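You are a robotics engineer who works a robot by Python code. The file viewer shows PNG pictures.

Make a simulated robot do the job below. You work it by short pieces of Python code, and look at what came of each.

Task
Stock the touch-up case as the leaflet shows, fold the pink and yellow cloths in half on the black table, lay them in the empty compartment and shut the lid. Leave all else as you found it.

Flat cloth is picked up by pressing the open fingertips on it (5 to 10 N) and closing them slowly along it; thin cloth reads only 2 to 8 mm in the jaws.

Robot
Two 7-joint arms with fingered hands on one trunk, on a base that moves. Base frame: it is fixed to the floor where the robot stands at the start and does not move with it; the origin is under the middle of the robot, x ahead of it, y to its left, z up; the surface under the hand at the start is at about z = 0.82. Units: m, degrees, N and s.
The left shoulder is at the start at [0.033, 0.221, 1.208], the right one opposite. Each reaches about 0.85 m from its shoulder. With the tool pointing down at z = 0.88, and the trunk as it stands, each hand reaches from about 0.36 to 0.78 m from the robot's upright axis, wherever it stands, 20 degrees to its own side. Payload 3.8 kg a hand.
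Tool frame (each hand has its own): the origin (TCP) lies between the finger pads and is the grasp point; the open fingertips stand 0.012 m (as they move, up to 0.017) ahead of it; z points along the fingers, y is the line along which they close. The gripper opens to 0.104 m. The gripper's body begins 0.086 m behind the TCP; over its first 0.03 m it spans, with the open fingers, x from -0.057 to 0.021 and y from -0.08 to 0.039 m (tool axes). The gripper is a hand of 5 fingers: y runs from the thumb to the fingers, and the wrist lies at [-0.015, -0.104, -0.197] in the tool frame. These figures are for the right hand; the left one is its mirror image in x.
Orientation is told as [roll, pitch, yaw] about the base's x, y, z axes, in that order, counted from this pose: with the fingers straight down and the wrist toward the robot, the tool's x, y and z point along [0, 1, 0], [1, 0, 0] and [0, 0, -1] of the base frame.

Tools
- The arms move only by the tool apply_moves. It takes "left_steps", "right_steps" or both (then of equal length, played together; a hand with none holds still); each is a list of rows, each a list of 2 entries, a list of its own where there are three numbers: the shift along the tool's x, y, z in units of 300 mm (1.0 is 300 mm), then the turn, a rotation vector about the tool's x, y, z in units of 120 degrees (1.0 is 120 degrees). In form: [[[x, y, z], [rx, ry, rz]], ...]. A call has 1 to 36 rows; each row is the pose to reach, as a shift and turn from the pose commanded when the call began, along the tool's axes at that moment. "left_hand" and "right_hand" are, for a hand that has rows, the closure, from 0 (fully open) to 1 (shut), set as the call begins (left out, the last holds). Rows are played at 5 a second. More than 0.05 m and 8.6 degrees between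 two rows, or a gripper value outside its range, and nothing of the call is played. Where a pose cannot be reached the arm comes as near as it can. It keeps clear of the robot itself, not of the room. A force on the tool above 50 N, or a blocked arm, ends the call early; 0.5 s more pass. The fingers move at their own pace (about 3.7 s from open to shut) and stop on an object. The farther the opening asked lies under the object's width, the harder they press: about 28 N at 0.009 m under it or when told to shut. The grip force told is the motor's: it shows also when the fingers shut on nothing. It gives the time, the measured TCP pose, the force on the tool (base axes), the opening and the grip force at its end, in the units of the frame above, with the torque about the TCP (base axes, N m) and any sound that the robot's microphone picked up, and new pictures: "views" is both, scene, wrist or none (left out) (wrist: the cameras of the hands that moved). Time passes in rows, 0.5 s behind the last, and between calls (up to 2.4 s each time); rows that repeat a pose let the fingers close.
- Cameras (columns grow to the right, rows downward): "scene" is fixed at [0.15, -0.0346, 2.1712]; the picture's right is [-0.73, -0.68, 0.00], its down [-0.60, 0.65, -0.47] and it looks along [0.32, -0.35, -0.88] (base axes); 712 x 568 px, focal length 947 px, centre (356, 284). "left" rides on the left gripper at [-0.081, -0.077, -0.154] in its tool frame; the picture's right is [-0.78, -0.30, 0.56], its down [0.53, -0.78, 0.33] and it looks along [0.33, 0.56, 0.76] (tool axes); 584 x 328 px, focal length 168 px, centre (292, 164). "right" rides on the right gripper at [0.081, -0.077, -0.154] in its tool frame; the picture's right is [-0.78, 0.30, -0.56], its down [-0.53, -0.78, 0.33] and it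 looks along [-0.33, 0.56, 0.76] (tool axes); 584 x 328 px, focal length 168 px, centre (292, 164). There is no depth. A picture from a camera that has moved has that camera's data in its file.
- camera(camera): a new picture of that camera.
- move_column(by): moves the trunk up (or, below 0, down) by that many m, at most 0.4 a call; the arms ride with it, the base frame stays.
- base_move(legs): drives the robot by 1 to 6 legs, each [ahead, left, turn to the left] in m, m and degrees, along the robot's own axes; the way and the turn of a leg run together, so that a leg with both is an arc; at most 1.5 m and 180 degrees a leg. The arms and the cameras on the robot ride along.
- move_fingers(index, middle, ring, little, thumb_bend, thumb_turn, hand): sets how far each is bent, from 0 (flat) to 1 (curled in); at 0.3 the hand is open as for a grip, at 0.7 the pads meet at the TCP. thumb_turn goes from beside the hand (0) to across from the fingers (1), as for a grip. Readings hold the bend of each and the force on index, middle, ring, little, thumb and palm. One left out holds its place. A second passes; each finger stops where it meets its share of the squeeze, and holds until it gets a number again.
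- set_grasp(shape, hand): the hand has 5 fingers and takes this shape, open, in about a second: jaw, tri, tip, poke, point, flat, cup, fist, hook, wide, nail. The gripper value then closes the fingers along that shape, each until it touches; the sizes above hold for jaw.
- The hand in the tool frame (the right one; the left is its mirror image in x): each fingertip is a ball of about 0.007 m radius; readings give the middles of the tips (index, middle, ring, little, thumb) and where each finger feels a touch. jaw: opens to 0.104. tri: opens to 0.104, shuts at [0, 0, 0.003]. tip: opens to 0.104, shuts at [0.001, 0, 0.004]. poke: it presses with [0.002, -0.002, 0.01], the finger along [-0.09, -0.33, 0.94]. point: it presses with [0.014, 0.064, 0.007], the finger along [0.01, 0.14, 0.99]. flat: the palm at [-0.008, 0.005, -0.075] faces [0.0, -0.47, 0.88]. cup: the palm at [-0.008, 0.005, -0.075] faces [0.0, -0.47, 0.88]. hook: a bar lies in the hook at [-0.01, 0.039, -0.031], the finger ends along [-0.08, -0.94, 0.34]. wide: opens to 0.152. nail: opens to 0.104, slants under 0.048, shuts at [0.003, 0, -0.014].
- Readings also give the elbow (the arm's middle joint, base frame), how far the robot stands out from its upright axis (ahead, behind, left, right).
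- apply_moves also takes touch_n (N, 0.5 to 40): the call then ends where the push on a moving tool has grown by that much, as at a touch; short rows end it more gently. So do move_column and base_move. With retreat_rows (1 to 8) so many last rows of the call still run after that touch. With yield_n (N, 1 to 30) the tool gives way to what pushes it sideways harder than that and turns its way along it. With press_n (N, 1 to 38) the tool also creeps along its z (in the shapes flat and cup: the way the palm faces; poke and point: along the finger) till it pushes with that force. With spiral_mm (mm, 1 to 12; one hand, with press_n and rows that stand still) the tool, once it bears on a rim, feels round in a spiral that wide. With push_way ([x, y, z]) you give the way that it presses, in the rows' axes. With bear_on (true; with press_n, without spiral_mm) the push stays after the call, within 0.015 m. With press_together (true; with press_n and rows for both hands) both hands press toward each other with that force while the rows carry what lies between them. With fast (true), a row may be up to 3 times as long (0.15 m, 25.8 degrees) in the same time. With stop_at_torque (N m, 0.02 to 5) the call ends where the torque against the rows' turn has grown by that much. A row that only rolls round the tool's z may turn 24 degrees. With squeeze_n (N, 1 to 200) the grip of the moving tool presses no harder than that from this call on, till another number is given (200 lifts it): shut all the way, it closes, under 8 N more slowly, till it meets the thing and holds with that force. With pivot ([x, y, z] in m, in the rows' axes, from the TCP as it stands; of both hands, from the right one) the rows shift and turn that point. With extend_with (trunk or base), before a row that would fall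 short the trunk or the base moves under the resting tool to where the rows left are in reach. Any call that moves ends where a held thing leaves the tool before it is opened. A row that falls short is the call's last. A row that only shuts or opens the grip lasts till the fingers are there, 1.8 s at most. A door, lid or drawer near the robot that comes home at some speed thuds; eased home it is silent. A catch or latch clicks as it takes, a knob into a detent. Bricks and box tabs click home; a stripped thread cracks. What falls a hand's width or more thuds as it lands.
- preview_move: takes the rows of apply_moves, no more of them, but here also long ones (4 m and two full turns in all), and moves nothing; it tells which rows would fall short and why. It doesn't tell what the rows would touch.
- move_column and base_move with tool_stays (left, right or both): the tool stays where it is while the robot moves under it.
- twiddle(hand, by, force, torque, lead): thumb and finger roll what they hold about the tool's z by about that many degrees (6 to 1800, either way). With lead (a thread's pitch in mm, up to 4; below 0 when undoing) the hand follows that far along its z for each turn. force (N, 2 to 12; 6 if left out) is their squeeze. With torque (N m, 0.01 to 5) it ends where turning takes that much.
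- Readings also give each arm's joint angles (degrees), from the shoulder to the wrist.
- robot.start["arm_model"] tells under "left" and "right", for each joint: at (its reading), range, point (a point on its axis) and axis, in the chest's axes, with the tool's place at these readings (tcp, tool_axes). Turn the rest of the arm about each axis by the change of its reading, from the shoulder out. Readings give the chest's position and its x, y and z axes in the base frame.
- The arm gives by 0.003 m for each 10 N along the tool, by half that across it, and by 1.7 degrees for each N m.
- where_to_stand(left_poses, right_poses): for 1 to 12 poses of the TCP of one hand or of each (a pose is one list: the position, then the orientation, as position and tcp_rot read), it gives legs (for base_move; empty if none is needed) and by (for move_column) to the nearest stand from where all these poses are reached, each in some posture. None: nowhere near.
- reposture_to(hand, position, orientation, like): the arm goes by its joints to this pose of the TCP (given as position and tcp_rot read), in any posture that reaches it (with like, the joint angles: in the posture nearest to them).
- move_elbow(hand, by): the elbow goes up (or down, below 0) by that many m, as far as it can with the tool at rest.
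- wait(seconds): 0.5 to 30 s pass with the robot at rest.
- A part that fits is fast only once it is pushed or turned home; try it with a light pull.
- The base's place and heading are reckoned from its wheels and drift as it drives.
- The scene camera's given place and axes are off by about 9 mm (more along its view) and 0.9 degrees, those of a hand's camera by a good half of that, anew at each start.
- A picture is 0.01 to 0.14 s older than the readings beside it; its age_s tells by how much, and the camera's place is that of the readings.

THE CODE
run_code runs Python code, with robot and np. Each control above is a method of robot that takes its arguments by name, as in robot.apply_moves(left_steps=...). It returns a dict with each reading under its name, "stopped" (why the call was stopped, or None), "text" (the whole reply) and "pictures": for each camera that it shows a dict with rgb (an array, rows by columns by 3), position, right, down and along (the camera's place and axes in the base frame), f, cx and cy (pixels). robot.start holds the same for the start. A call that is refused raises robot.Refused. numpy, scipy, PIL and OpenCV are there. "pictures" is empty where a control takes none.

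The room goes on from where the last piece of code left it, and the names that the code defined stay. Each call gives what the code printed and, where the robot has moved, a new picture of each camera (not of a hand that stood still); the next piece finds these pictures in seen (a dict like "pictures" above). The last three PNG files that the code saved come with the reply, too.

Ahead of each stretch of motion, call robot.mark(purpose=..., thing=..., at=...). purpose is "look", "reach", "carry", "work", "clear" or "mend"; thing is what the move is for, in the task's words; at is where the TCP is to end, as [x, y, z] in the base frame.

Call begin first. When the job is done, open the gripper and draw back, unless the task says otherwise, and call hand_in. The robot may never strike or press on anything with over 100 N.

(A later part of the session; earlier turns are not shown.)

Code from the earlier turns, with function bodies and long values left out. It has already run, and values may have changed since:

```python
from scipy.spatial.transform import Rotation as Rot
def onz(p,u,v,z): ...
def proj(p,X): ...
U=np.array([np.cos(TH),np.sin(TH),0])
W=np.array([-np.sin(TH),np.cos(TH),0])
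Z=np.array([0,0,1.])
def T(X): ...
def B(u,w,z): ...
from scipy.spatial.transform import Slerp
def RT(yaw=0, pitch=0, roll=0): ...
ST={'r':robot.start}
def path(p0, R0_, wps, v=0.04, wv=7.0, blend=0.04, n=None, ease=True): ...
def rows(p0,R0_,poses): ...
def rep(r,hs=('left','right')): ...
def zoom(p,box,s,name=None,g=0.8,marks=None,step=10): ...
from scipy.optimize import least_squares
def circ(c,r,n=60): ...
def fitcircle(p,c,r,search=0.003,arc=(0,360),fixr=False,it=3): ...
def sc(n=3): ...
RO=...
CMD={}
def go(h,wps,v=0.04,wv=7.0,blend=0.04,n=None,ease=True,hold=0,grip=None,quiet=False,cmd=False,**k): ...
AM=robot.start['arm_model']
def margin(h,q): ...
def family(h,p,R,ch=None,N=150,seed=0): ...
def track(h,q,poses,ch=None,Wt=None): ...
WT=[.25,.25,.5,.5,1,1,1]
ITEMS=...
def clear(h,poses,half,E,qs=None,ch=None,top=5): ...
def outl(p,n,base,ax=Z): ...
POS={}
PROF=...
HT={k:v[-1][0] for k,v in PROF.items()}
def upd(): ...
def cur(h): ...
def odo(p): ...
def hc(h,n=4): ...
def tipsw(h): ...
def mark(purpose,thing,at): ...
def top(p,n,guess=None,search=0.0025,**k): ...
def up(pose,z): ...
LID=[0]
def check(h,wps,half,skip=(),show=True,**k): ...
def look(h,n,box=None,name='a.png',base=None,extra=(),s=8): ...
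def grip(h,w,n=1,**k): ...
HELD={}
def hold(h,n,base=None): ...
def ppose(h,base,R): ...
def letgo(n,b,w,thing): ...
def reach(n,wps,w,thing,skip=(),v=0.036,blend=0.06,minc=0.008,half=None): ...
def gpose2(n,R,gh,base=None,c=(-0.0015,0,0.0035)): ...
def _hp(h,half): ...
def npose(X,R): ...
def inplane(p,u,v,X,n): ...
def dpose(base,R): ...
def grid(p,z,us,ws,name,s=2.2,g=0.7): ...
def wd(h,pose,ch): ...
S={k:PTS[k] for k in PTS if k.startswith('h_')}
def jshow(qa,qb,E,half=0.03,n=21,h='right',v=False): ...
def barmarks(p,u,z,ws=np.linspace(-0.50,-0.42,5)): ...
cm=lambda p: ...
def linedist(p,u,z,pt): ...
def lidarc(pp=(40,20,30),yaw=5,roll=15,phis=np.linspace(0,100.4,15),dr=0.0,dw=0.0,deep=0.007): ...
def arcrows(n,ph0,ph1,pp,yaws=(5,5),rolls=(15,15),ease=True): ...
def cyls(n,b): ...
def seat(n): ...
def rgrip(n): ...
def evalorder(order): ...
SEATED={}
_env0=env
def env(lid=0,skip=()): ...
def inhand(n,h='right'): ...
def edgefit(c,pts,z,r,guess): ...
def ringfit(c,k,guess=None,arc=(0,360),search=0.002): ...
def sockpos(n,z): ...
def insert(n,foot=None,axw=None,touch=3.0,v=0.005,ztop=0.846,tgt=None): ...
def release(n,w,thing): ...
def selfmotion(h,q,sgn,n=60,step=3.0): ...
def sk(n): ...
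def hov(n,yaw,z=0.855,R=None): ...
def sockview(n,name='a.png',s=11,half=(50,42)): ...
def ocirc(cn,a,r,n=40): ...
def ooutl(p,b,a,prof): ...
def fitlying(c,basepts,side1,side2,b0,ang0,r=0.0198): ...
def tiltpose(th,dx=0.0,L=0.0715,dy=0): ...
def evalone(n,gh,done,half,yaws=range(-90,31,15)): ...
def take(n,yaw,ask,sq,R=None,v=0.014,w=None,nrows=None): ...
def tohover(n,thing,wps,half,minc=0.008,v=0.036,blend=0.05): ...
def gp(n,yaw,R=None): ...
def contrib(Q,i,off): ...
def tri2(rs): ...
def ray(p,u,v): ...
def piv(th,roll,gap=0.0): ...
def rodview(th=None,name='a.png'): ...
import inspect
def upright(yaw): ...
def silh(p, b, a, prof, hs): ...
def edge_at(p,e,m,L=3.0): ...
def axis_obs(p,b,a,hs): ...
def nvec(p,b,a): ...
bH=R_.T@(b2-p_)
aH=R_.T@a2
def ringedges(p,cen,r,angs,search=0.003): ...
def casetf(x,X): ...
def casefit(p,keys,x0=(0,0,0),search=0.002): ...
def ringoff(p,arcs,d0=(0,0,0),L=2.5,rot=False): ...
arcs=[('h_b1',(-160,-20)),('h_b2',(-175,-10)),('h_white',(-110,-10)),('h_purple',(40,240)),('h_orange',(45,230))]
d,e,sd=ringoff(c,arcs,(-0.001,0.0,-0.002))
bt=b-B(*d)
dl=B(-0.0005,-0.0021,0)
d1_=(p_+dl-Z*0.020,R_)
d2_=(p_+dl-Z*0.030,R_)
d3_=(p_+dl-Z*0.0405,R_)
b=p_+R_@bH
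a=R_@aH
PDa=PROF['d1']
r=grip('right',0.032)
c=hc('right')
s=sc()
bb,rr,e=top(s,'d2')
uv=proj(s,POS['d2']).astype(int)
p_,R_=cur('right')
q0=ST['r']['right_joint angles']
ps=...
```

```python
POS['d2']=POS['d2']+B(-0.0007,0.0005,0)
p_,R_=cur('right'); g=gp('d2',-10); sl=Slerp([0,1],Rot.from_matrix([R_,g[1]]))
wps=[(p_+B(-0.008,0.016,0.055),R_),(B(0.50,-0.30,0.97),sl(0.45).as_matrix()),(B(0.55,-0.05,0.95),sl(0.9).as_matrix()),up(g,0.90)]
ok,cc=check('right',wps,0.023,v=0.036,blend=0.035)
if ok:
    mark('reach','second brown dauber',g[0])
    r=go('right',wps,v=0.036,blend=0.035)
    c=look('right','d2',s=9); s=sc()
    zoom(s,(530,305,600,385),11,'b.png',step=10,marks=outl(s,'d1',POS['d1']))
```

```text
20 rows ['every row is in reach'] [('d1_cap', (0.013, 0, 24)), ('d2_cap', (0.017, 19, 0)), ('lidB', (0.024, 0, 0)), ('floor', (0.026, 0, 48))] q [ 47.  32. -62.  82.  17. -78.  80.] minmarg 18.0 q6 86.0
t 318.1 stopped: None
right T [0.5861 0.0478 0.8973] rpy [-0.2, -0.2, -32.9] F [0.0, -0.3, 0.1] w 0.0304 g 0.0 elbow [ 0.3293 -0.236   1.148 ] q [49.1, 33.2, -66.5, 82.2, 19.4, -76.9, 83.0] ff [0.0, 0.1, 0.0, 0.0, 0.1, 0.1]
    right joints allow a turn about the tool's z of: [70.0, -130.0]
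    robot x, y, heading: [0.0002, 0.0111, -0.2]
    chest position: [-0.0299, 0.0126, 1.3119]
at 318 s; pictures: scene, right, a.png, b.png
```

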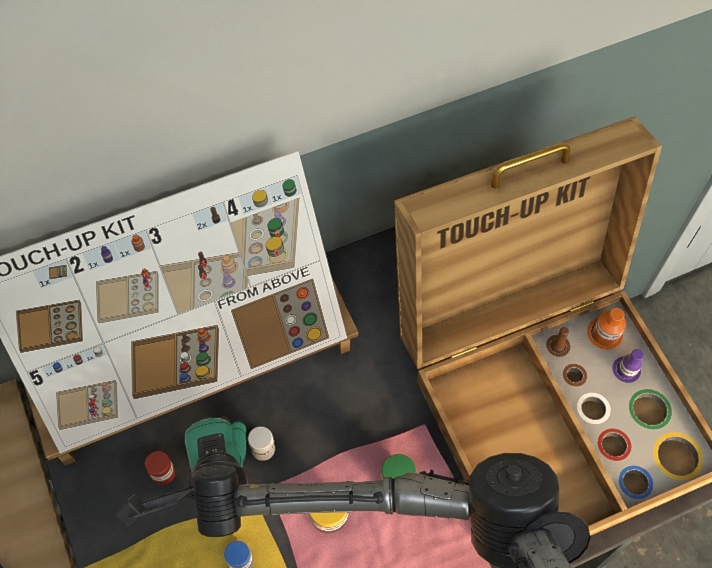

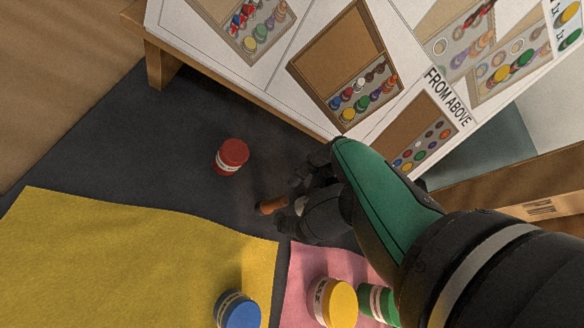

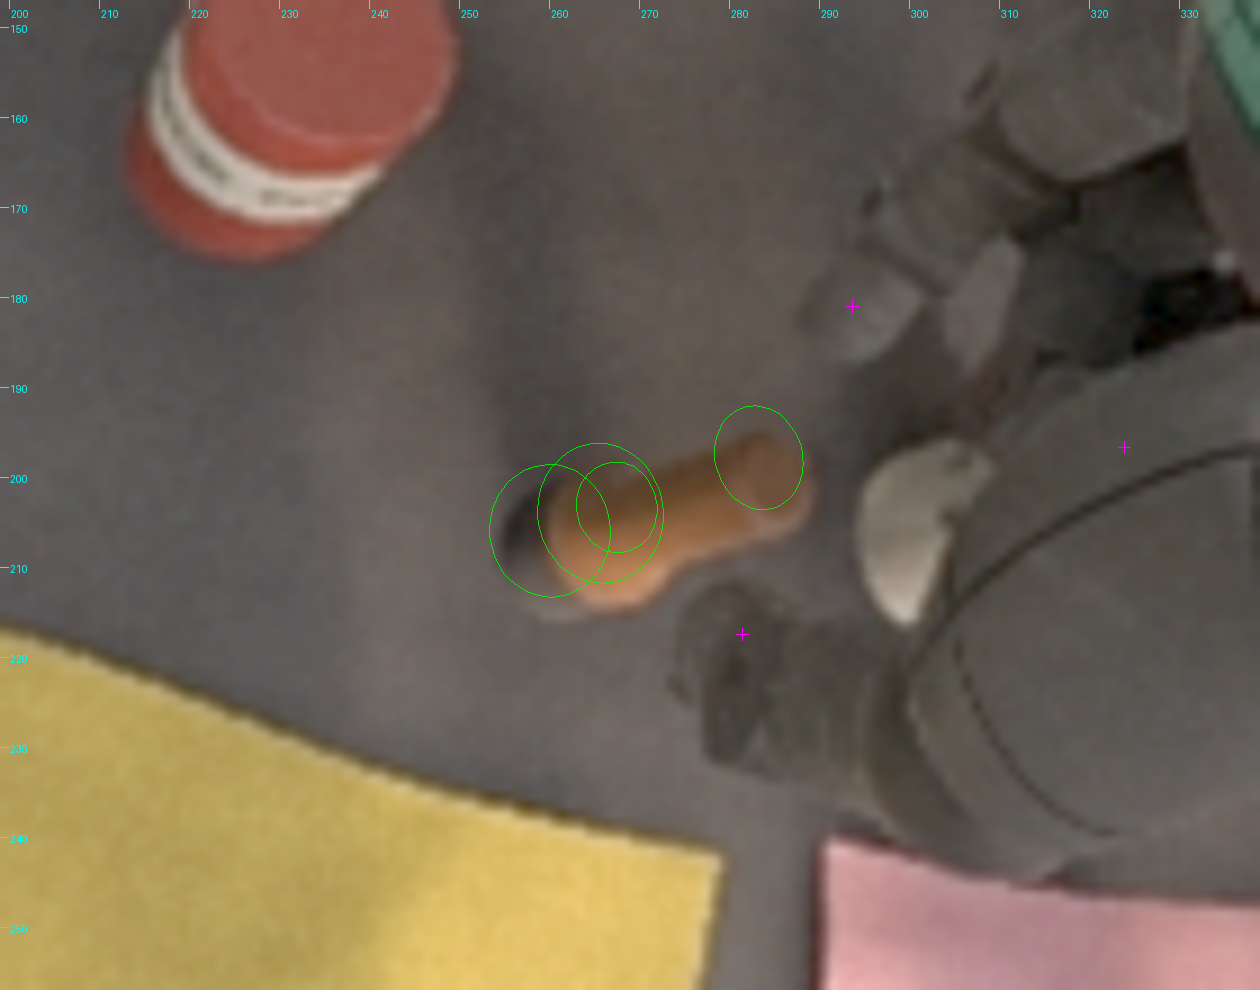

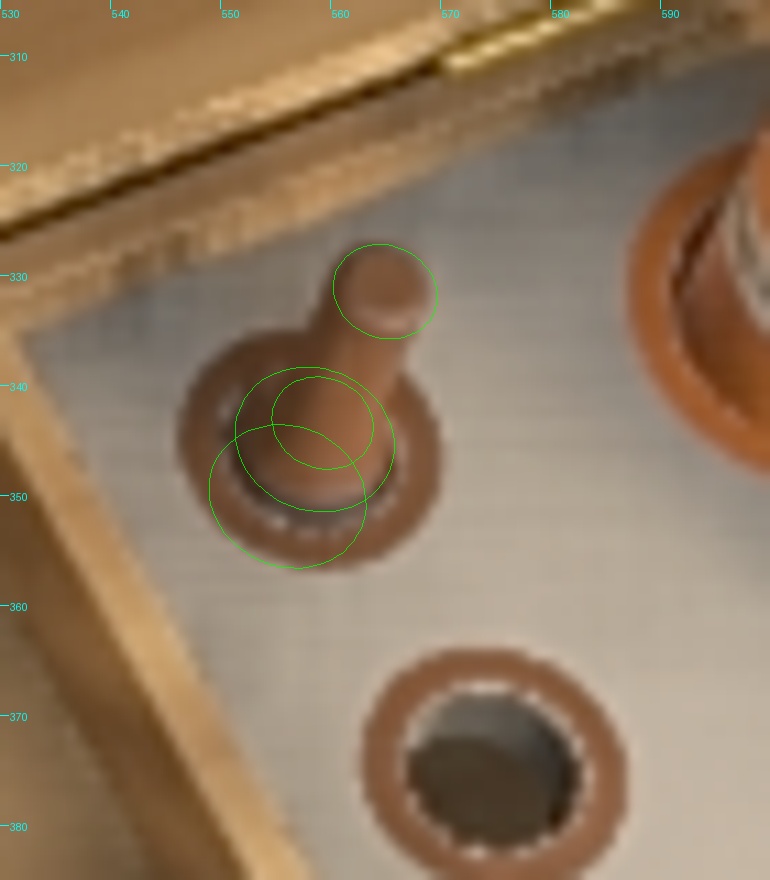

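```python
c=hc('right',10)
rr_=robot.camera(camera='right'); print([k for k in rr_.keys()][:40])
if 'right_position' in rr_: print(T(rr_['right_position']))
for n in ('red','blue','yellow'):
    for dz in (0,0.003):
        bb,rr,e=top(c,n,POS[n]+B(-0.002,-0.003,dz),search=0.003); print(n,dz,T(bb-POS[n]),round(rr,4),round(e,5))
for dz in (-0.003,0,0.003):
    bb=onz(c,284.2,200.8,0.882+dz)-Z*0.068
    cc_,rr,e=fitcircle(c,bb+Z*0.0195,0.011,search=0.002,arc=(80,240),fixr=True); print(dz,T(bb-POS['d2']),T(cc_-Z*0.0195-POS['d2']))
bb=onz(c,284.2,200.8,0.882)-Z*0.068
zoom(c,(245,185,300,225),20,'a.png',g=0.5,step=5,marks=outl(c,'d2',bb))
print(T(c['position']),T(cur('right')[0]),T(CMD['right'][0]))
```

```text
['stopped', 'text', 'taken', 'pictures']
red 0 [-0.0042 -0.0008  0.    ] 0.0173 0.0003
red 0.003 [-0.0059 -0.0004  0.003 ] 0.017 0.00031
blue 0 [-0.005  -0.0054  0.    ] 0.0175 0.00053
blue 0.003 [-0.0041 -0.0041  0.003 ] 0.0172 0.00067
code10:15: RuntimeWarning: invalid value encountered in divide
  te=(Gm*t).sum(1)/Gm.sum(1); E=c+(r+te)[:,None]*D
Traceback (most recent call last):
  File "code177", line 6, in <module>
    bb,rr,e=top(c,n,POS[n]+B(-0.002,-0.003,dz),search=0.003); print(n,dz,T(bb-POS[n]),round(rr,4),round(e,5))
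            ~~~^^^^^^^^^^^^^^^^^^^^^^^^^^^^^^^^^^^^^^^^^^^^^
  File "code40", line 17, in top
    c,r,e=fitcircle(p,g+Z*HT[n],PROF[n][-1][1],search=search,**k); return c-Z*HT[n],r,e
          ~~~~~~~~~^^^^^^^^^^^^^^^^^^^^^^^^^^^^^^^^^^^^^^^^^^^^^^
  File "code10", line 17, in fitcircle
    s=least_squares(f,[c[0],c[1],r],loss='cauchy',f_scale=0.0004); c[:2]=s.x[:2]; r=r if fixr else s.x[2]
ValueError: Residuals are not finite in the initial point.
at 318 s; pictures: none, as the robot has not moved
```

```python
for dz in (-0.002,0,0.002,0.004):
    bb=onz(c,284.2,200.8,0.882+dz)-Z*0.068
    cc_,rr,e=fitcircle(c,bb+Z*0.0195,0.011,search=0.002,arc=(80,240),fixr=True); print(dz,T(bb-POS['d2']),T(cc_-Z*0.0195-POS['d2']))
bb=onz(c,284.2,200.8,0.883)-Z*0.068
zoom(c,(245,185,300,225),20,'a.png',g=0.5,step=5,marks=outl(c,'d2',bb))
print(T(c['position']),T(cur('right')[0]),T(CMD['right'][0]),T(bb))
p_,R_=cur('right'); print(T(p_+R_@np.array([0.081,-0.077,-0.154])),T(odo(rr_['pictures']['right'])['position']))
```

```text
-0.002 [-0.0025 -0.003  -0.002 ] [-0.0024 -0.0035 -0.002 ]
0 [-0.0032 -0.0019  0.    ] [-0.0029 -0.0027  0.    ]
0.002 [-0.0039 -0.0008  0.002 ] [-0.0033 -0.0018  0.002 ]
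0.004 [-0.0046  0.0004  0.004 ] [-0.0037 -0.001   0.004 ]
[0.5258 0.139  1.0573] [0.5865 0.0443 0.8973] [0.588  0.0438 0.9   ] [0.5854 0.0423 0.815 ]
[0.5241 0.138  1.0507] [0.5237 0.1367 1.0508]
at 318 s; pictures: a.png
```

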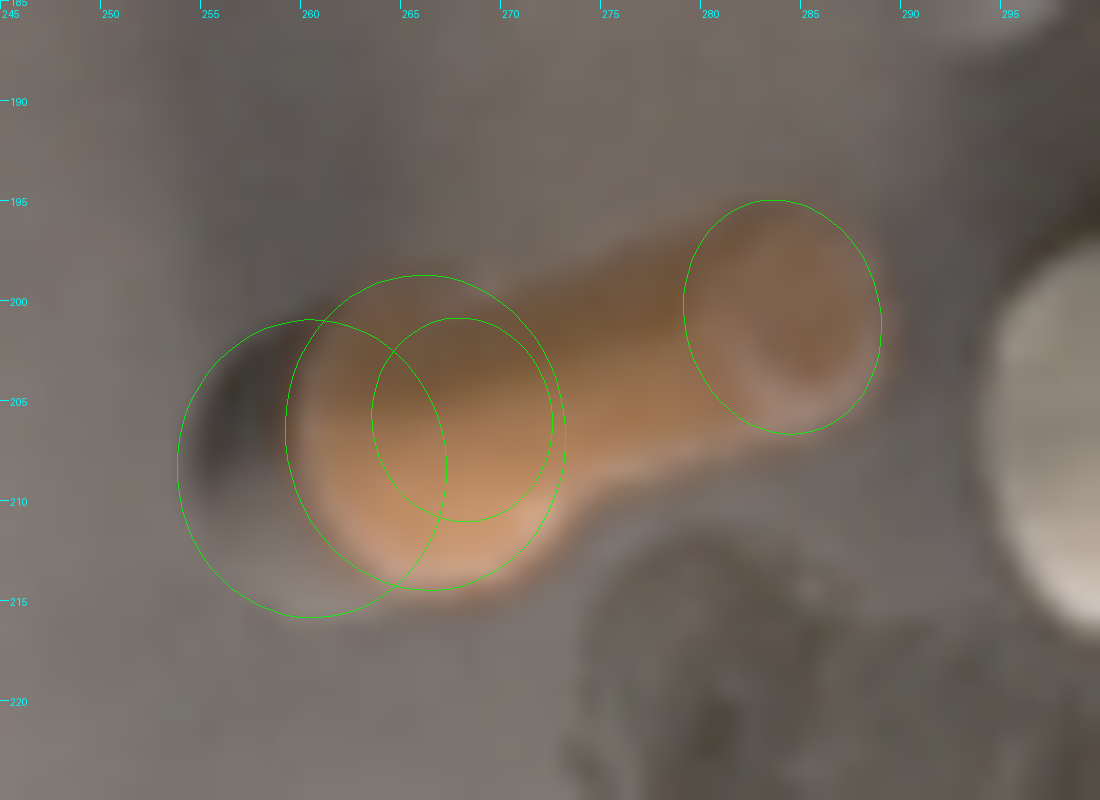

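```python
cA=c; POS['d2']=B(0.5857,0.0416,0.815); upd()
g=gpose2('d2',RT(-10),0.049,c=(0.0008,-0.001,0.0045))
r=go('right',[g],v=0.012)
c=look('right','d2',s=9); print(T(cur('right')[0]),T(g[0]))
zoom(c,(260,175,325,225),18,'b.png',g=0.5,step=5,marks=outl(c,'d2',POS['d2']))
```

```text
t 319.4 stopped: None
right T [0.5866 0.044  0.8685] rpy [-0.3, -0.1, -32.9] F [0.1, -0.7, 0.1] w 0.0304 g 0.1 elbow [ 0.3233 -0.2322  1.1391] q [47.2, 31.9, -67.1, 78.4, 17.6, -73.3, 83.8] ff [0.1, 0.1, 0.0, 0.0, 0.0, 0.0]
    right joints allow a turn about the tool's z of: [70.0, -120.0]
    robot x, y, heading: [0.0002, 0.0111, -0.2]
    chest position: [-0.0299, 0.0126, 1.3119]
[0.587  0.0405 0.8685] [0.5865 0.0406 0.8685]
at 319 s; pictures: scene, right, a.png, b.png
```

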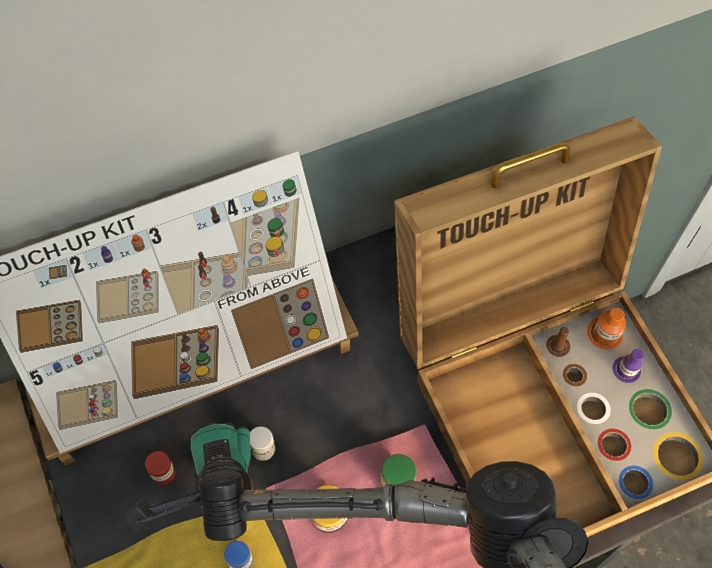

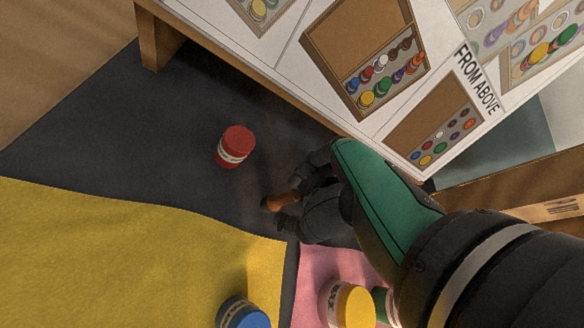

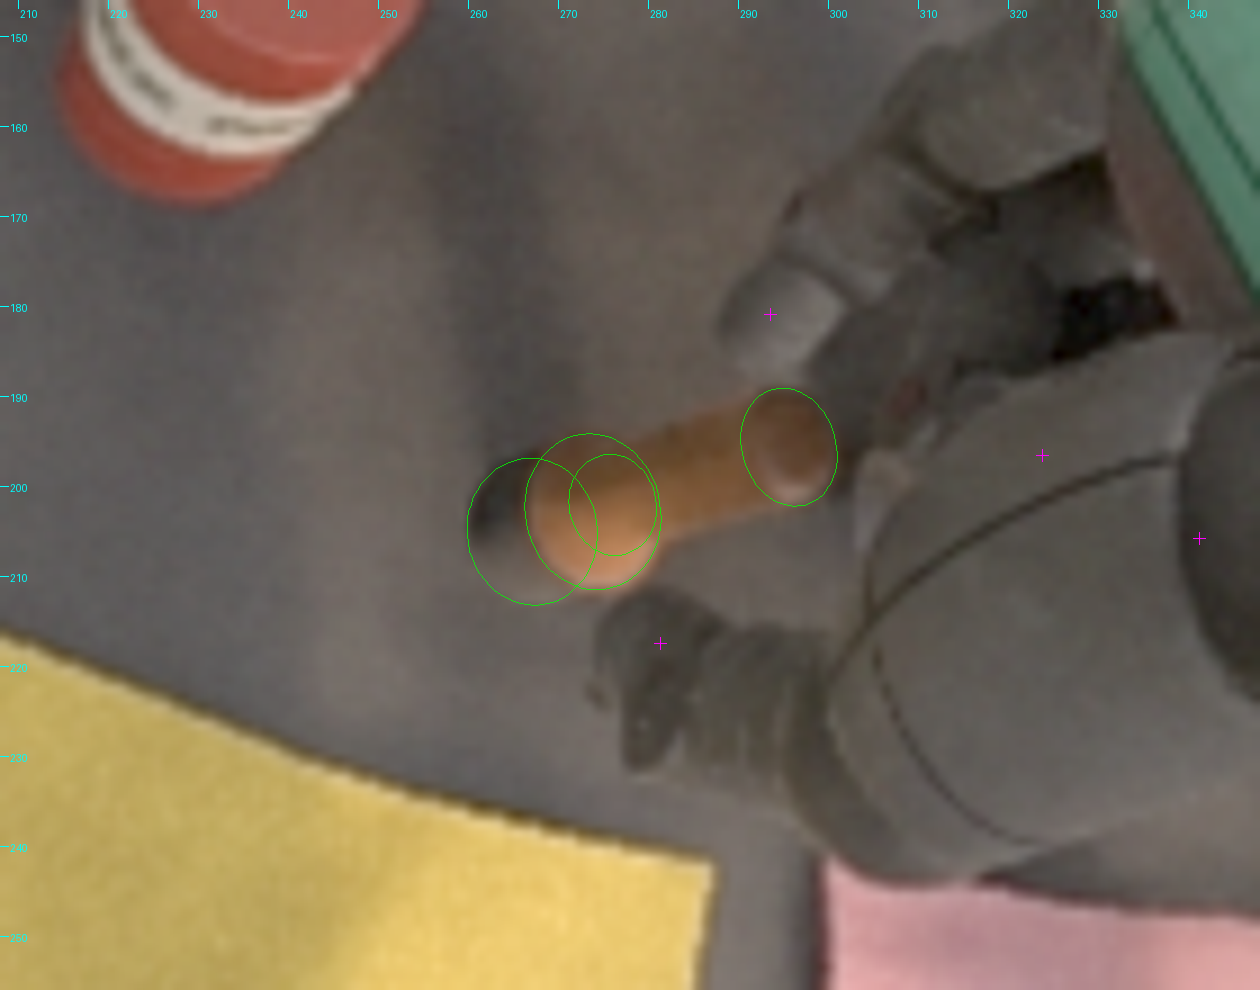

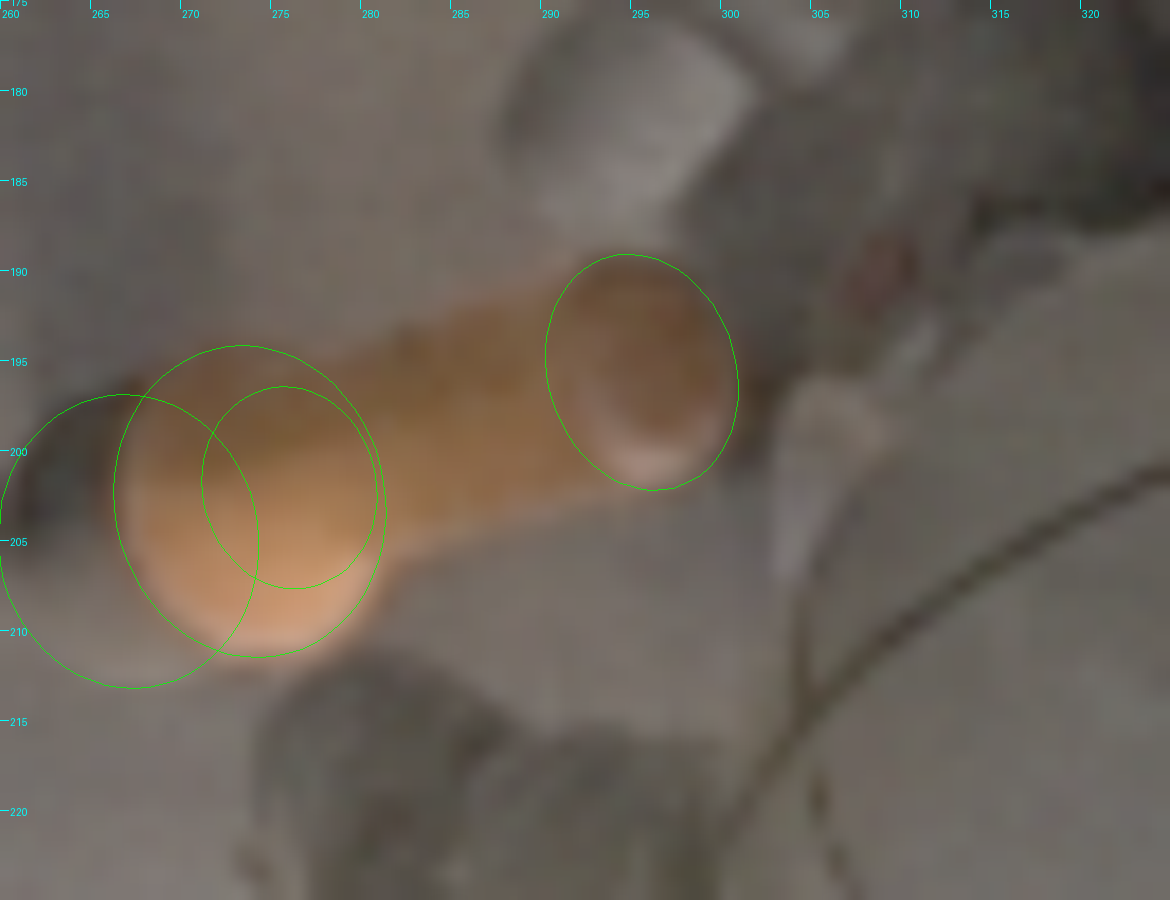

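```python
r=grip('right',0.0,n=2,squeeze_n=5); print(r['right_touch']); hold('right','d2'); print(HELD['right'])
c=hc('right',8)
zoom(c,(255,175,320,225),18,'b.png',g=0.5,step=5,marks=outl(c,'d2',POS['d2']))
```

```text
t 321.1 None w 0.0081 g 5.5 ff [5.5, 0.0, 0.0, 0.0, 5.3, 0.0] F [0.2, -0.8, 0.5] [[0.0013, 0.0106, 0.0046], [-0.0085, -0.0037, -0.0534], [-0.0251, -0.0078, -0.0608], [-0.0356, -0.0081, -0.0665], [0.0001, -0.0134, 0.0032]]
[[0.0007, 0.0057, 0.0038], None, None, None, [0.0008, -0.0082, 0.0031]]
('d2', array([ 0.00093208, -0.00122048,  0.05390558]), array([-0.0017453 , -0.00523596, -0.99998477]))
at 321 s; pictures: scene, right, b.png
```

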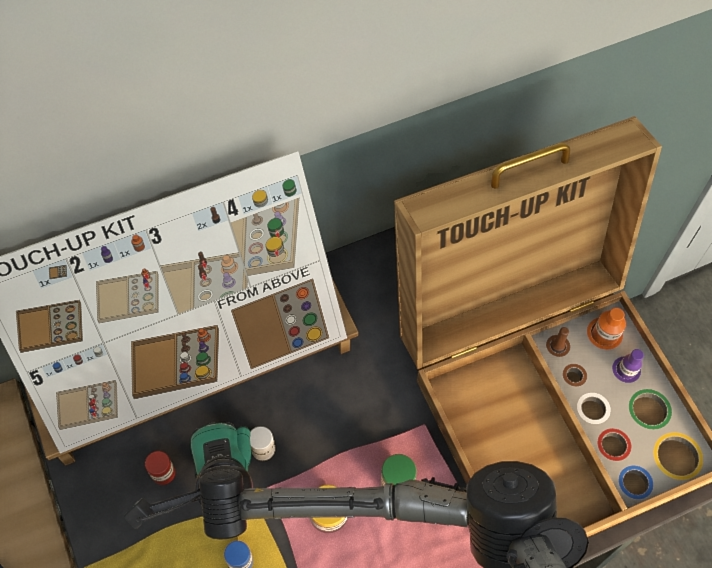

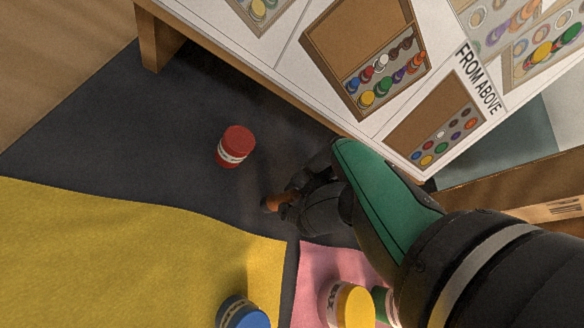

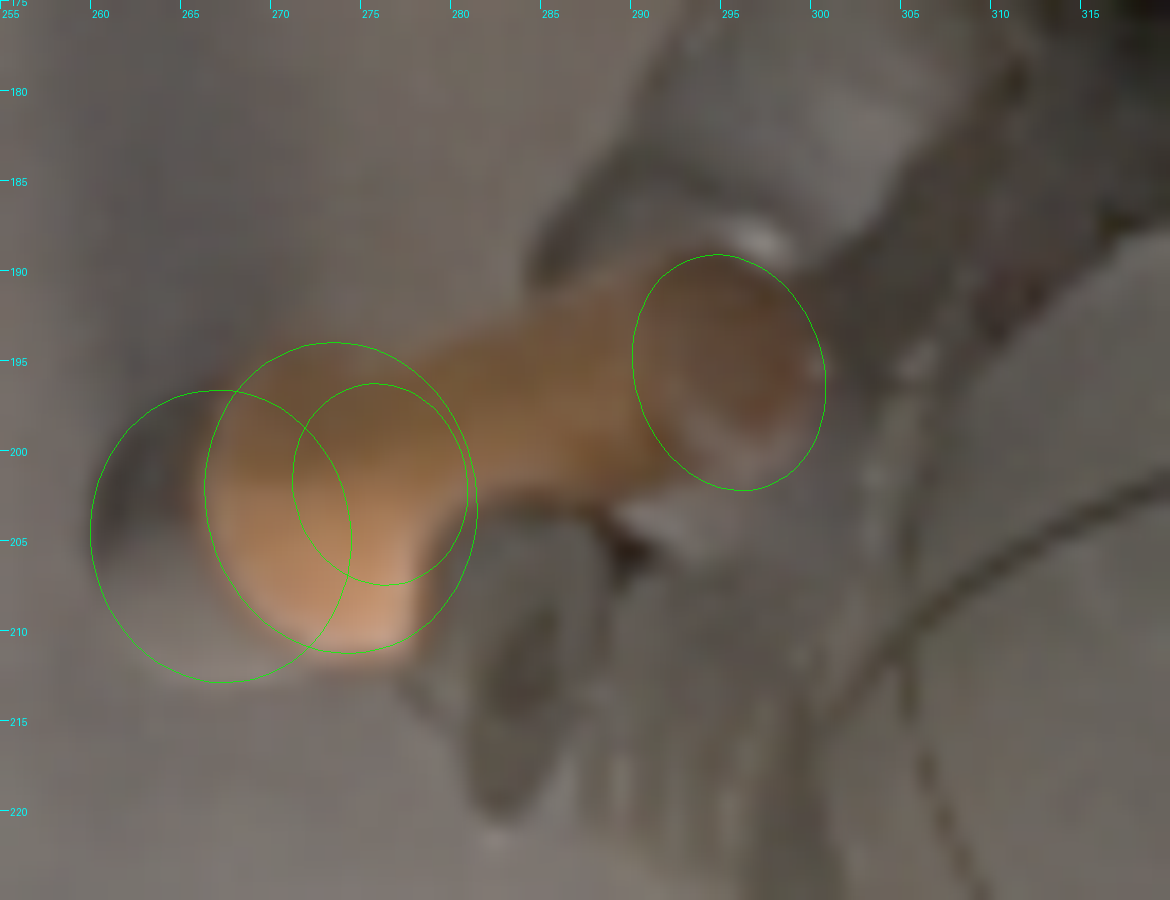

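```python
SO=np.array([0.0005,0.0])
p_,R_=cur('right'); h2=hov('d2',-50,0.850); sl=Slerp([0,1],Rot.from_matrix([R_,h2[1]]))
wps=[(p_+B(-0.003,0,0.07),R_),(B(0.47,-0.20,0.945),sl(0.45).as_matrix()),(B(0.475,-0.36,0.937),sl(0.75).as_matrix()),up(h2,0.925),h2]
c=tohover('d2','second brown dauber',wps,0.012,minc=0.003,v=0.026,blend=0.04)
```

```text
28 rows ['every row is in reach'] [('green', (0.018, 14, 49)), ('div', (0.019, 27, 50)), ('yellow', (0.025, 8, 51)), ('d1_cap', (0.026, 27, 0))] q [ 28.  98. -72.  91.  44. -41. 105.] minmarg 17.0 q6 86.0
seated [('div', (0.017, 0, 24)), ('purple_cap', (0.022, 0, 21)), ('d1_cap', (0.022, 0, 1))]
t 322.6 stopped: stopped in row 6 (right hand): the held thing left the tool; the commanded pose is now the measured one
right T [0.5663 0.0085 0.9394] rpy [0.2, 0.0, -35.6] F [0.5, -0.5, 0.4] w 0.0 g 0.0 elbow [ 0.3252 -0.2824  1.1611] q [47.9, 42.6, -63.5, 96.5, 22.5, -84.1, 85.2] ff [0.1, 0.1, 0.1, 0.0, 0.0, 0.1]
    right joints allow a turn about the tool's z of: [110.0, -160.0]
    robot x, y, heading: [0.0002, 0.0111, -0.2]
    chest position: [-0.0304, 0.012, 1.3109]
    stopped in row 6 (right hand): the held thing left the tool; the commanded pose is now the measured one
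None circle [-0.0011 -0.0007  0.0074]
at 323 s; pictures: scene, right
```

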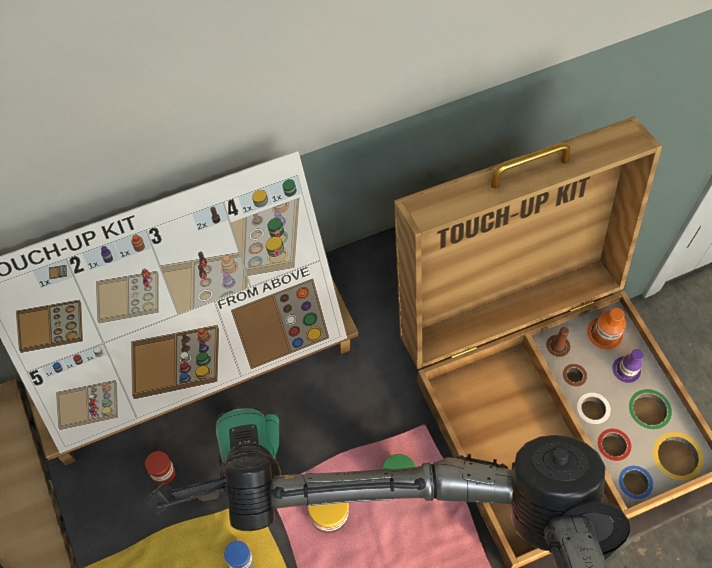

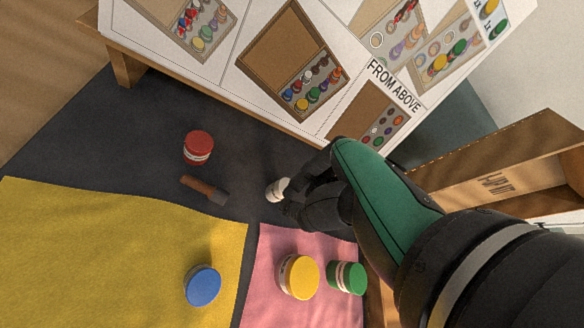

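```python
HELD.pop('right',None)
c=hc('right',8); s=sc()
zoom(c,(165,120,245,215),12,'a.png',g=0.5,step=5)
zoom(s,(140,430,280,540),8,'b.png',g=0.6,step=10)
for n in ('red','blue','yellow','green'):
    for dz in (0,0.003):
        try:
            bb,rr,e=top(c,n,POS[n]+B(-0.003,-0.002,dz),search=0.003); print(n,dz,T(bb-POS[n]),round(rr,4),round(e,5))
        except Exception as ex: print(n,ex)
```

```text
red 0 [-0.005   0.0003  0.    ] 0.0173 0.00027
red 0.003 [-0.0065  0.0001  0.003 ] 0.0171 0.00027
blue 0 [-0.0041 -0.003   0.    ] 0.0168 0.00025
blue 0.003 [-0.0035 -0.0024  0.003 ] 0.0166 0.00026
yellow 0 [-0.0014 -0.0023  0.    ] 0.0277 0.00022
yellow 0.003 [-0.0011  0.0001  0.003 ] 0.0274 0.00021
green 0 [-0.0014 -0.0033  0.    ] 0.0242 0.0004
green 0.003 [-0.0011  0.0007  0.003 ] 0.0239 0.0004
at 323 s; pictures: a.png, b.png
```

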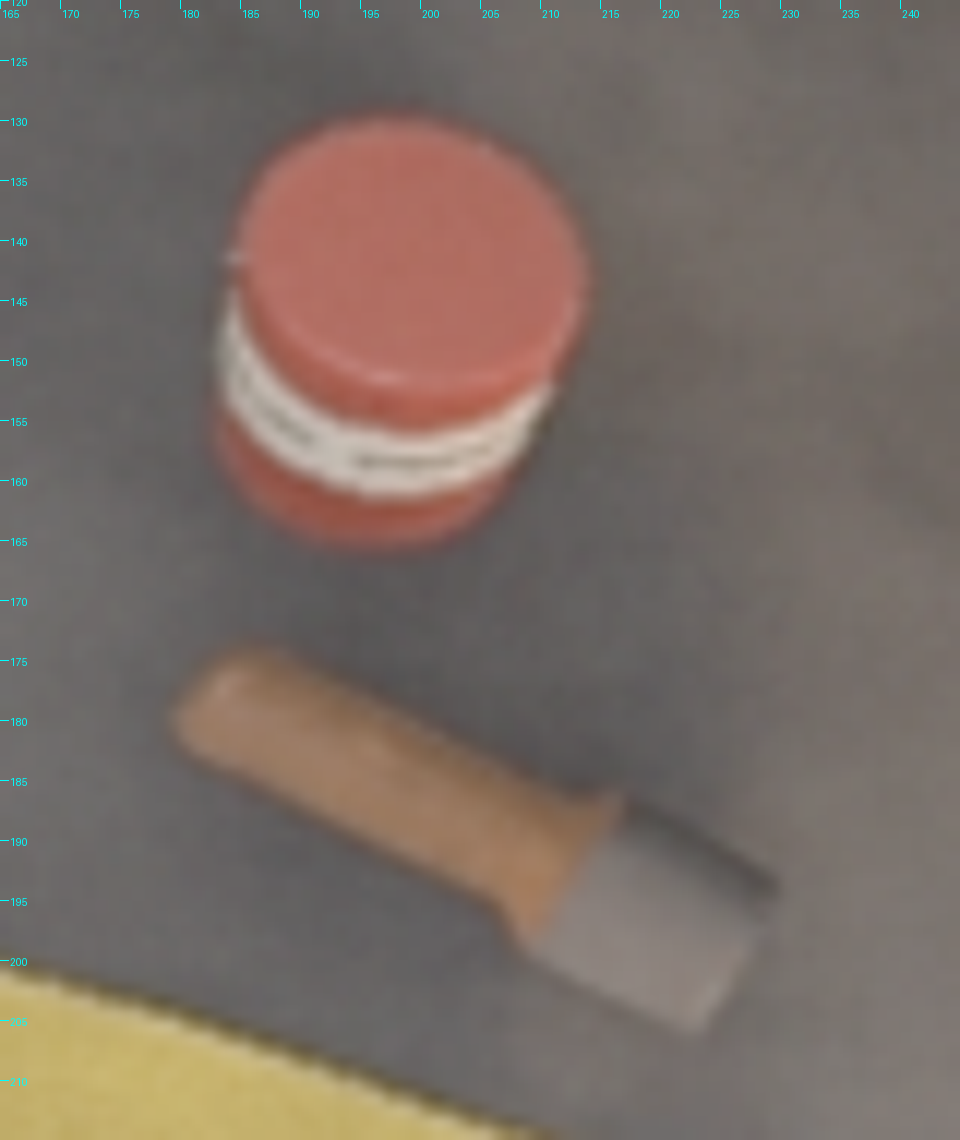

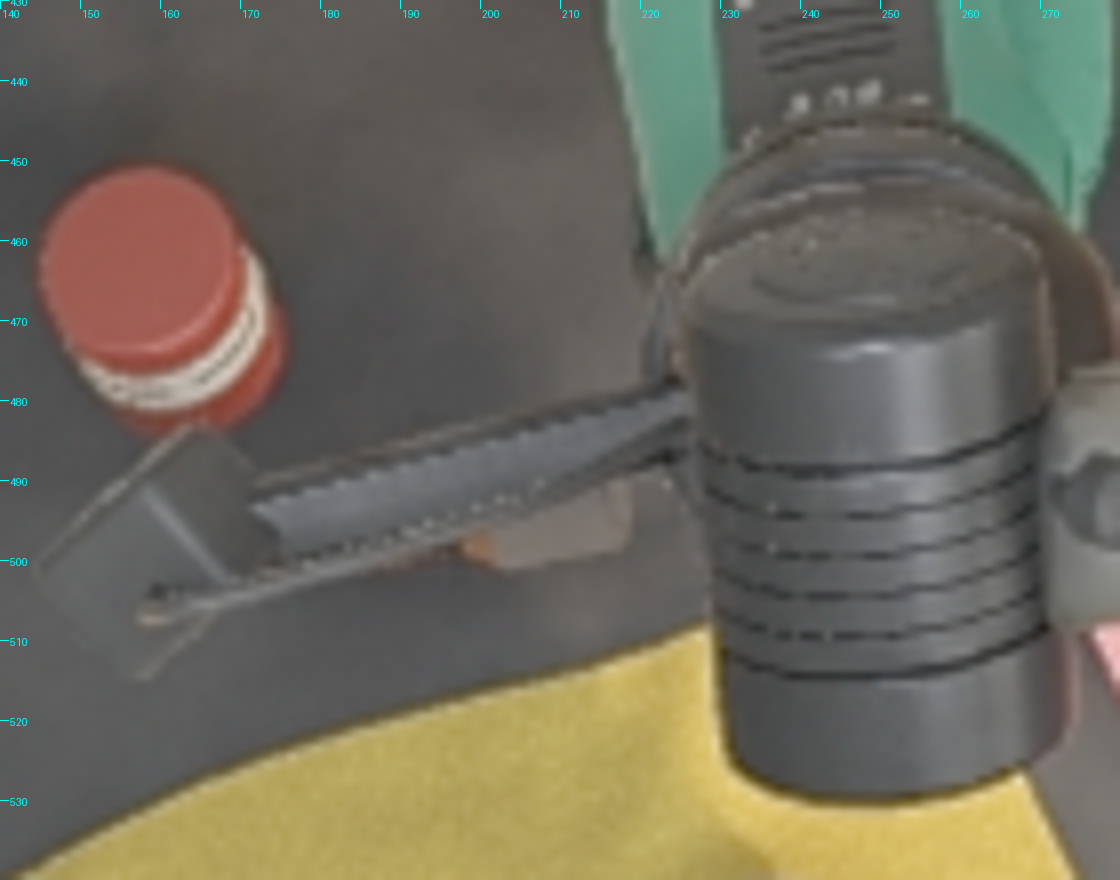

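```python
hE=onz(c,226.5,199.8,0.826); tE=onz(c,182.0,177.0,0.8215); L_=np.linalg.norm(tE-hE); ax=(tE-hE)/L_
print(T(hE),T(tE),L_,T(ax),np.degrees(np.arctan2(T(ax)[1],T(ax)[0])))
zoom(c,(165,160,245,215),14,'a.png',g=0.5,step=5,marks=ooutl(c,hE,ax,PDa))
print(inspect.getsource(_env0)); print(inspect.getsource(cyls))
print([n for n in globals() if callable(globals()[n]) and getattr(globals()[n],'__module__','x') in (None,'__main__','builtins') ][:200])
```

```text
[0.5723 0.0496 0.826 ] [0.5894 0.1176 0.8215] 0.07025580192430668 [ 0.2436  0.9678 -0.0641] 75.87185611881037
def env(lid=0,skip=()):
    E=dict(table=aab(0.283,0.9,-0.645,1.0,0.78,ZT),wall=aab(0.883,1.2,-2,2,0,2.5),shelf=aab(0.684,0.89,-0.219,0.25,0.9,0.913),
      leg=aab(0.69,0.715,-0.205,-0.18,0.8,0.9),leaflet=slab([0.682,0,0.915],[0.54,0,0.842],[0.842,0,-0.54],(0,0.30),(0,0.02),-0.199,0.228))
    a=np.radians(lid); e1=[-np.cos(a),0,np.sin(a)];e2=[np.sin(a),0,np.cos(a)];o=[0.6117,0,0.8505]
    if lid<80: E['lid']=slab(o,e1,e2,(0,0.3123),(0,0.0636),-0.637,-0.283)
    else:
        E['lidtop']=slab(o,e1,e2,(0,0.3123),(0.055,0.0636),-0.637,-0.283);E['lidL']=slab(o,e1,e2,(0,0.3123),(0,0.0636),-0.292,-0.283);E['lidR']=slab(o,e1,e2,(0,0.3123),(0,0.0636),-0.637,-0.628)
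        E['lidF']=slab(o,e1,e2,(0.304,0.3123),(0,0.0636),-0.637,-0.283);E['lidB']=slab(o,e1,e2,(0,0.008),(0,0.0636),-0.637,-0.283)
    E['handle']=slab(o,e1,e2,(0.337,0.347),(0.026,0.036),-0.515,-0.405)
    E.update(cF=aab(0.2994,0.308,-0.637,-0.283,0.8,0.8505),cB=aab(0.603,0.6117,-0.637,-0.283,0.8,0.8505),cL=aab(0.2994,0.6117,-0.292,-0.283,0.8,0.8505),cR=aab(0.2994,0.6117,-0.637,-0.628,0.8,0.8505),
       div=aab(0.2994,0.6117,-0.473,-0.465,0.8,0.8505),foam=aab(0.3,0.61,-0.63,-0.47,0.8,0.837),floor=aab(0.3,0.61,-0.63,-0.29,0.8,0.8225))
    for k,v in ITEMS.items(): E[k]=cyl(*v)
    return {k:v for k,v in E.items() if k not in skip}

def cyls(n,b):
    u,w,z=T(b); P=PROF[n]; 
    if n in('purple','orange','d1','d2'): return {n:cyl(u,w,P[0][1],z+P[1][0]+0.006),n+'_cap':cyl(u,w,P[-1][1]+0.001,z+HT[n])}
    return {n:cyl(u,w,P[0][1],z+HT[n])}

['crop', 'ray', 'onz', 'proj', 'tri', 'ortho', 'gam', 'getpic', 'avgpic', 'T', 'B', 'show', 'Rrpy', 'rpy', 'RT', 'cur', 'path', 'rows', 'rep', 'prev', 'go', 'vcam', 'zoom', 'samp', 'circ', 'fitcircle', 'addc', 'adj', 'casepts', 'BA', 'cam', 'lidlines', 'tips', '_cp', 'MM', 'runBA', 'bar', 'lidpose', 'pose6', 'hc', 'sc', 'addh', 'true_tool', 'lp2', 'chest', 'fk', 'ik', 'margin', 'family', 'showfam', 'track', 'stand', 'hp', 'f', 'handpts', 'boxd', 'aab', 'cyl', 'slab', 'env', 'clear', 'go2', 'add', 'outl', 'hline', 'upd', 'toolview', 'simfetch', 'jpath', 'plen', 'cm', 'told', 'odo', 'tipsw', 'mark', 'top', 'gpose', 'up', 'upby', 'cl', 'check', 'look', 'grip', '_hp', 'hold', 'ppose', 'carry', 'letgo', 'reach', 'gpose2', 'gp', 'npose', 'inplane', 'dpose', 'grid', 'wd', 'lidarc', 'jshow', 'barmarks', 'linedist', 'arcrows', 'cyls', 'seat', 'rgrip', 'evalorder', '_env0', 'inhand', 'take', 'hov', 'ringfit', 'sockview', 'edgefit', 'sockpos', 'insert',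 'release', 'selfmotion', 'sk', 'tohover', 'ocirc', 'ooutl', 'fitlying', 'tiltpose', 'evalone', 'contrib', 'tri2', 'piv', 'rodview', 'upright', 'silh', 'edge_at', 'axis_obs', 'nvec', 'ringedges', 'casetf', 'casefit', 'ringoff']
at 323 s; pictures: a.png
```

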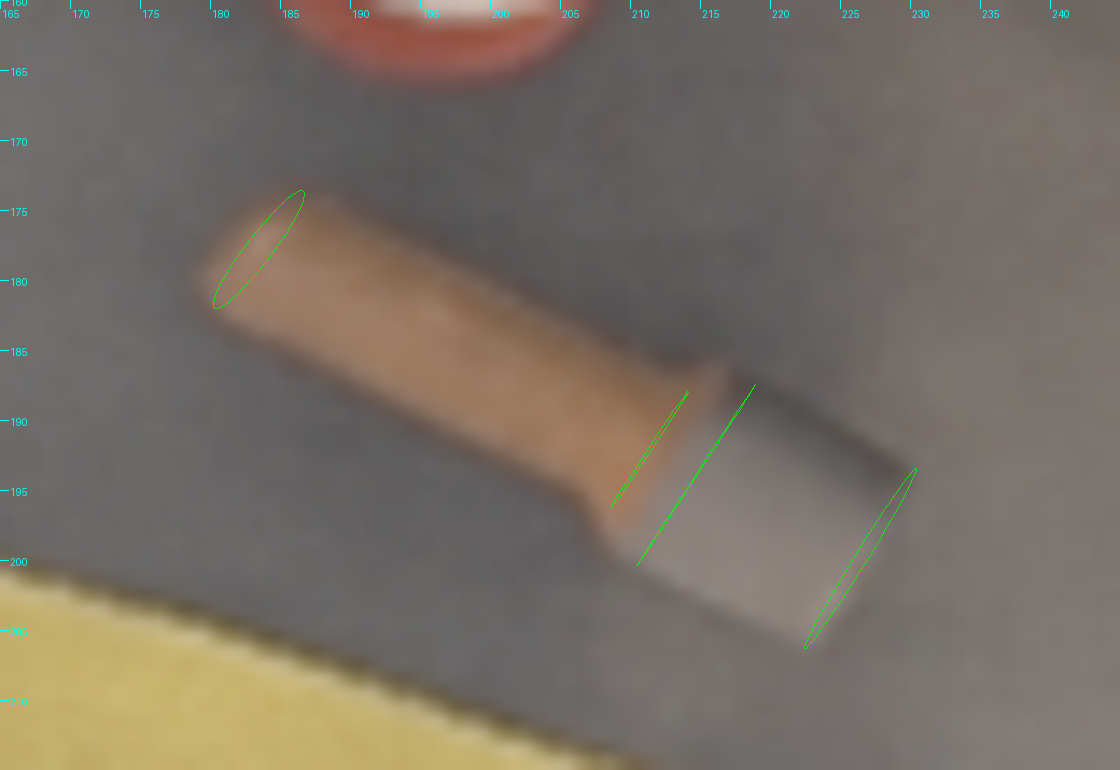

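```python
PROF['d1']=PROF['d2']=[(0,0.011),(0.022,0.011),(0.028,0.007),(0.069,0.007)]; PDa=PROF['d1']; HT['d1']=HT['d2']=0.069
POS.pop('d2',None); ITEMS.pop('d2',None)
def env(lid=0,skip=()):
    E=_env0(lid,skip)
    for n in ('purple','orange','d1','d2'):
        if n in E and n in POS: E.update(cyls(n,POS[n]))
    return E
E=env(LID[0]); PC=np.array([0.0008,-0.001,0.0047])
q0=np.array(ST['r']['right_joint angles']); print(AM['right']['range'])
for th in (22,30):
  for yaw in (-70,-80,-90,-100,-115,-130):
    R=RT(yaw,0,90-th); P=sockpos('d2',0.826+0.056)-R@PC
    f=sorted(family('right',P,R,None,40),key=lambda q:-margin('right',q).min())
    print(th,yaw,clear('right',[(P,R)],0.023,E,top=4),[(q.round(0).tolist(),margin('right',q).min().round(0)) for q in f[:2]])
```

```text
[[-66.0, 170.0], [-23.0, 147.0], [-147.0, 147.0], [2.0, 144.0], [-164.0, 164.0], [-115.0, 115.0], [-172.0, 172.0]]
22 -70 [('purple_cap', (0.008, 0, 4)), ('foam', (0.009, 0, 21)), ('purple', (0.016, 0, 3)), ('div', (0.023, 0, 24))] [([-6.0, 85.0, -67.0, 82.0, -47.0, -59.0, -112.0], np.float64(56.0)), ([24.0, 85.0, -101.0, 82.0, -45.0, -61.0, -110.0], np.float64(46.0))]
22 -80 [('foam', (0.009, 0, 21)), ('purple_cap', (0.009, 0, 3)), ('purple', (0.016, 0, 3)), ('div', (0.022, 0, 24))] [([-7.0, 84.0, -63.0, 86.0, -34.0, -63.0, -121.0], np.float64(51.0)), ([24.0, 85.0, -97.0, 86.0, -32.0, -64.0, -119.0], np.float64(50.0))]
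22 -90 [('foam', (0.009, 0, 21)), ('purple_cap', (0.013, 0, 3)), ('purple', (0.018, 0, 3)), ('div', (0.021, 0, 40))] [([23.0, 83.0, -92.0, 89.0, -19.0, -69.0, -126.0], np.float64(46.0)), ([27.0, 83.0, -96.0, 89.0, -19.0, -70.0, -126.0], np.float64(45.0))]
22 -100 [('foam', (0.009, 0, 21)), ('div', (0.013, 0, 19)), ('purple_cap', (0.02, 0, 3)), ('purple', (0.023, 0, 3))] [([16.0, 81.0, -79.0, 90.0, -10.0, -75.0, -132.0], np.float64(40.0)), ([20.0, 81.0, -83.0, 90.0, -9.0, -75.0, -132.0], np.float64(40.0))]
22 -115 [('div', (0.004, 0, 20)), ('foam', (0.009, 0, 21)), ('floor', (0.024, 0, 21)), ('purple', (0.029, 0, 0))] [([-19.0, 22.0, 20.0, 86.0, 130.0, 64.0, -6.0], np.float64(34.0)), ([18.0, 75.0, -73.0, 86.0, 3.0, -85.0, -138.0], np.float64(30.0))]
22 -130 [('div', (-0.003, 0, 20)), ('foam', (0.009, 0, 21)), ('floor', (0.024, 0, 21)), ('d1_cap', (0.025, 0, 24))] [([-0.0, 7.0, 33.0, 78.0, 112.0, 66.0, -12.0], np.float64(30.0)), ([5.0, 0.0, 43.0, 78.0, 103.0, 59.0, -14.0], np.float64(23.0))]
30 -70 [('purple_cap', (0.011, 0, 3)), ('foam', (0.016, 0, 21)), ('purple', (0.02, 0, 3)), ('div', (0.023, 0, 24))] [([-6.0, 90.0, -67.0, 87.0, -41.0, -53.0, -120.0], np.float64(52.0)), ([20.0, 90.0, -93.0, 87.0, -41.0, -53.0, -120.0], np.float64(52.0))]
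30 -80 [('purple_cap', (0.01, 0, 3)), ('foam', (0.016, 0, 21)), ('purple', (0.019, 0, 3)), ('div', (0.023, 0, 24))] [([18.0, 89.0, -88.0, 91.0, -26.0, -58.0, -129.0], np.float64(43.0)), ([17.0, 89.0, -87.0, 91.0, -26.0, -58.0, -129.0], np.float64(43.0))]
30 -90 [('purple_cap', (0.013, 0, 3)), ('foam', (0.016, 0, 21)), ('purple', (0.021, 0, 3)), ('div', (0.023, 0, 24))] [([25.0, 87.0, -90.0, 93.0, -14.0, -64.0, -136.0], np.float64(36.0)), ([19.0, 87.0, -85.0, 93.0, -14.0, -64.0, -136.0], np.float64(36.0))]
30 -100 [('foam', (0.016, 0, 21)), ('div', (0.018, 0, 20)), ('purple_cap', (0.019, 0, 3)), ('purple', (0.024, 0, 1))] [([52.0, 84.0, -116.0, 93.0, -1.0, -71.0, -138.0], np.float64(31.0)), ([15.0, 85.0, -75.0, 93.0, -3.0, -71.0, -141.0], np.float64(31.0))]
30 -115 [('div', (0.008, 0, 20)), ('foam', (0.016, 0, 21)), ('purple', (0.029, 0, 0)), ('purple_cap', (0.03, 0, 1))] [([-17.0, 20.0, 25.0, 90.0, 137.0, 64.0, -21.0], np.float64(27.0)), ([13.0, 78.0, -65.0, 90.0, 9.0, -81.0, -147.0], np.float64(25.0))]
30 -130 [('div', (0.004, 0, 21)), ('foam', (0.016, 0, 21)), ('d1_cap', (0.025, 0, 24)), ('floor', (0.031, 0, 21))] [([-6.0, 19.0, 22.0, 82.0, 133.0, 78.0, -17.0], np.float64(31.0)), ([3.0, 3.0, 39.0, 82.0, 115.0, 65.0, -26.0], np.float64(26.0))]
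at 323 s; pictures: none, as the robot has not moved
```

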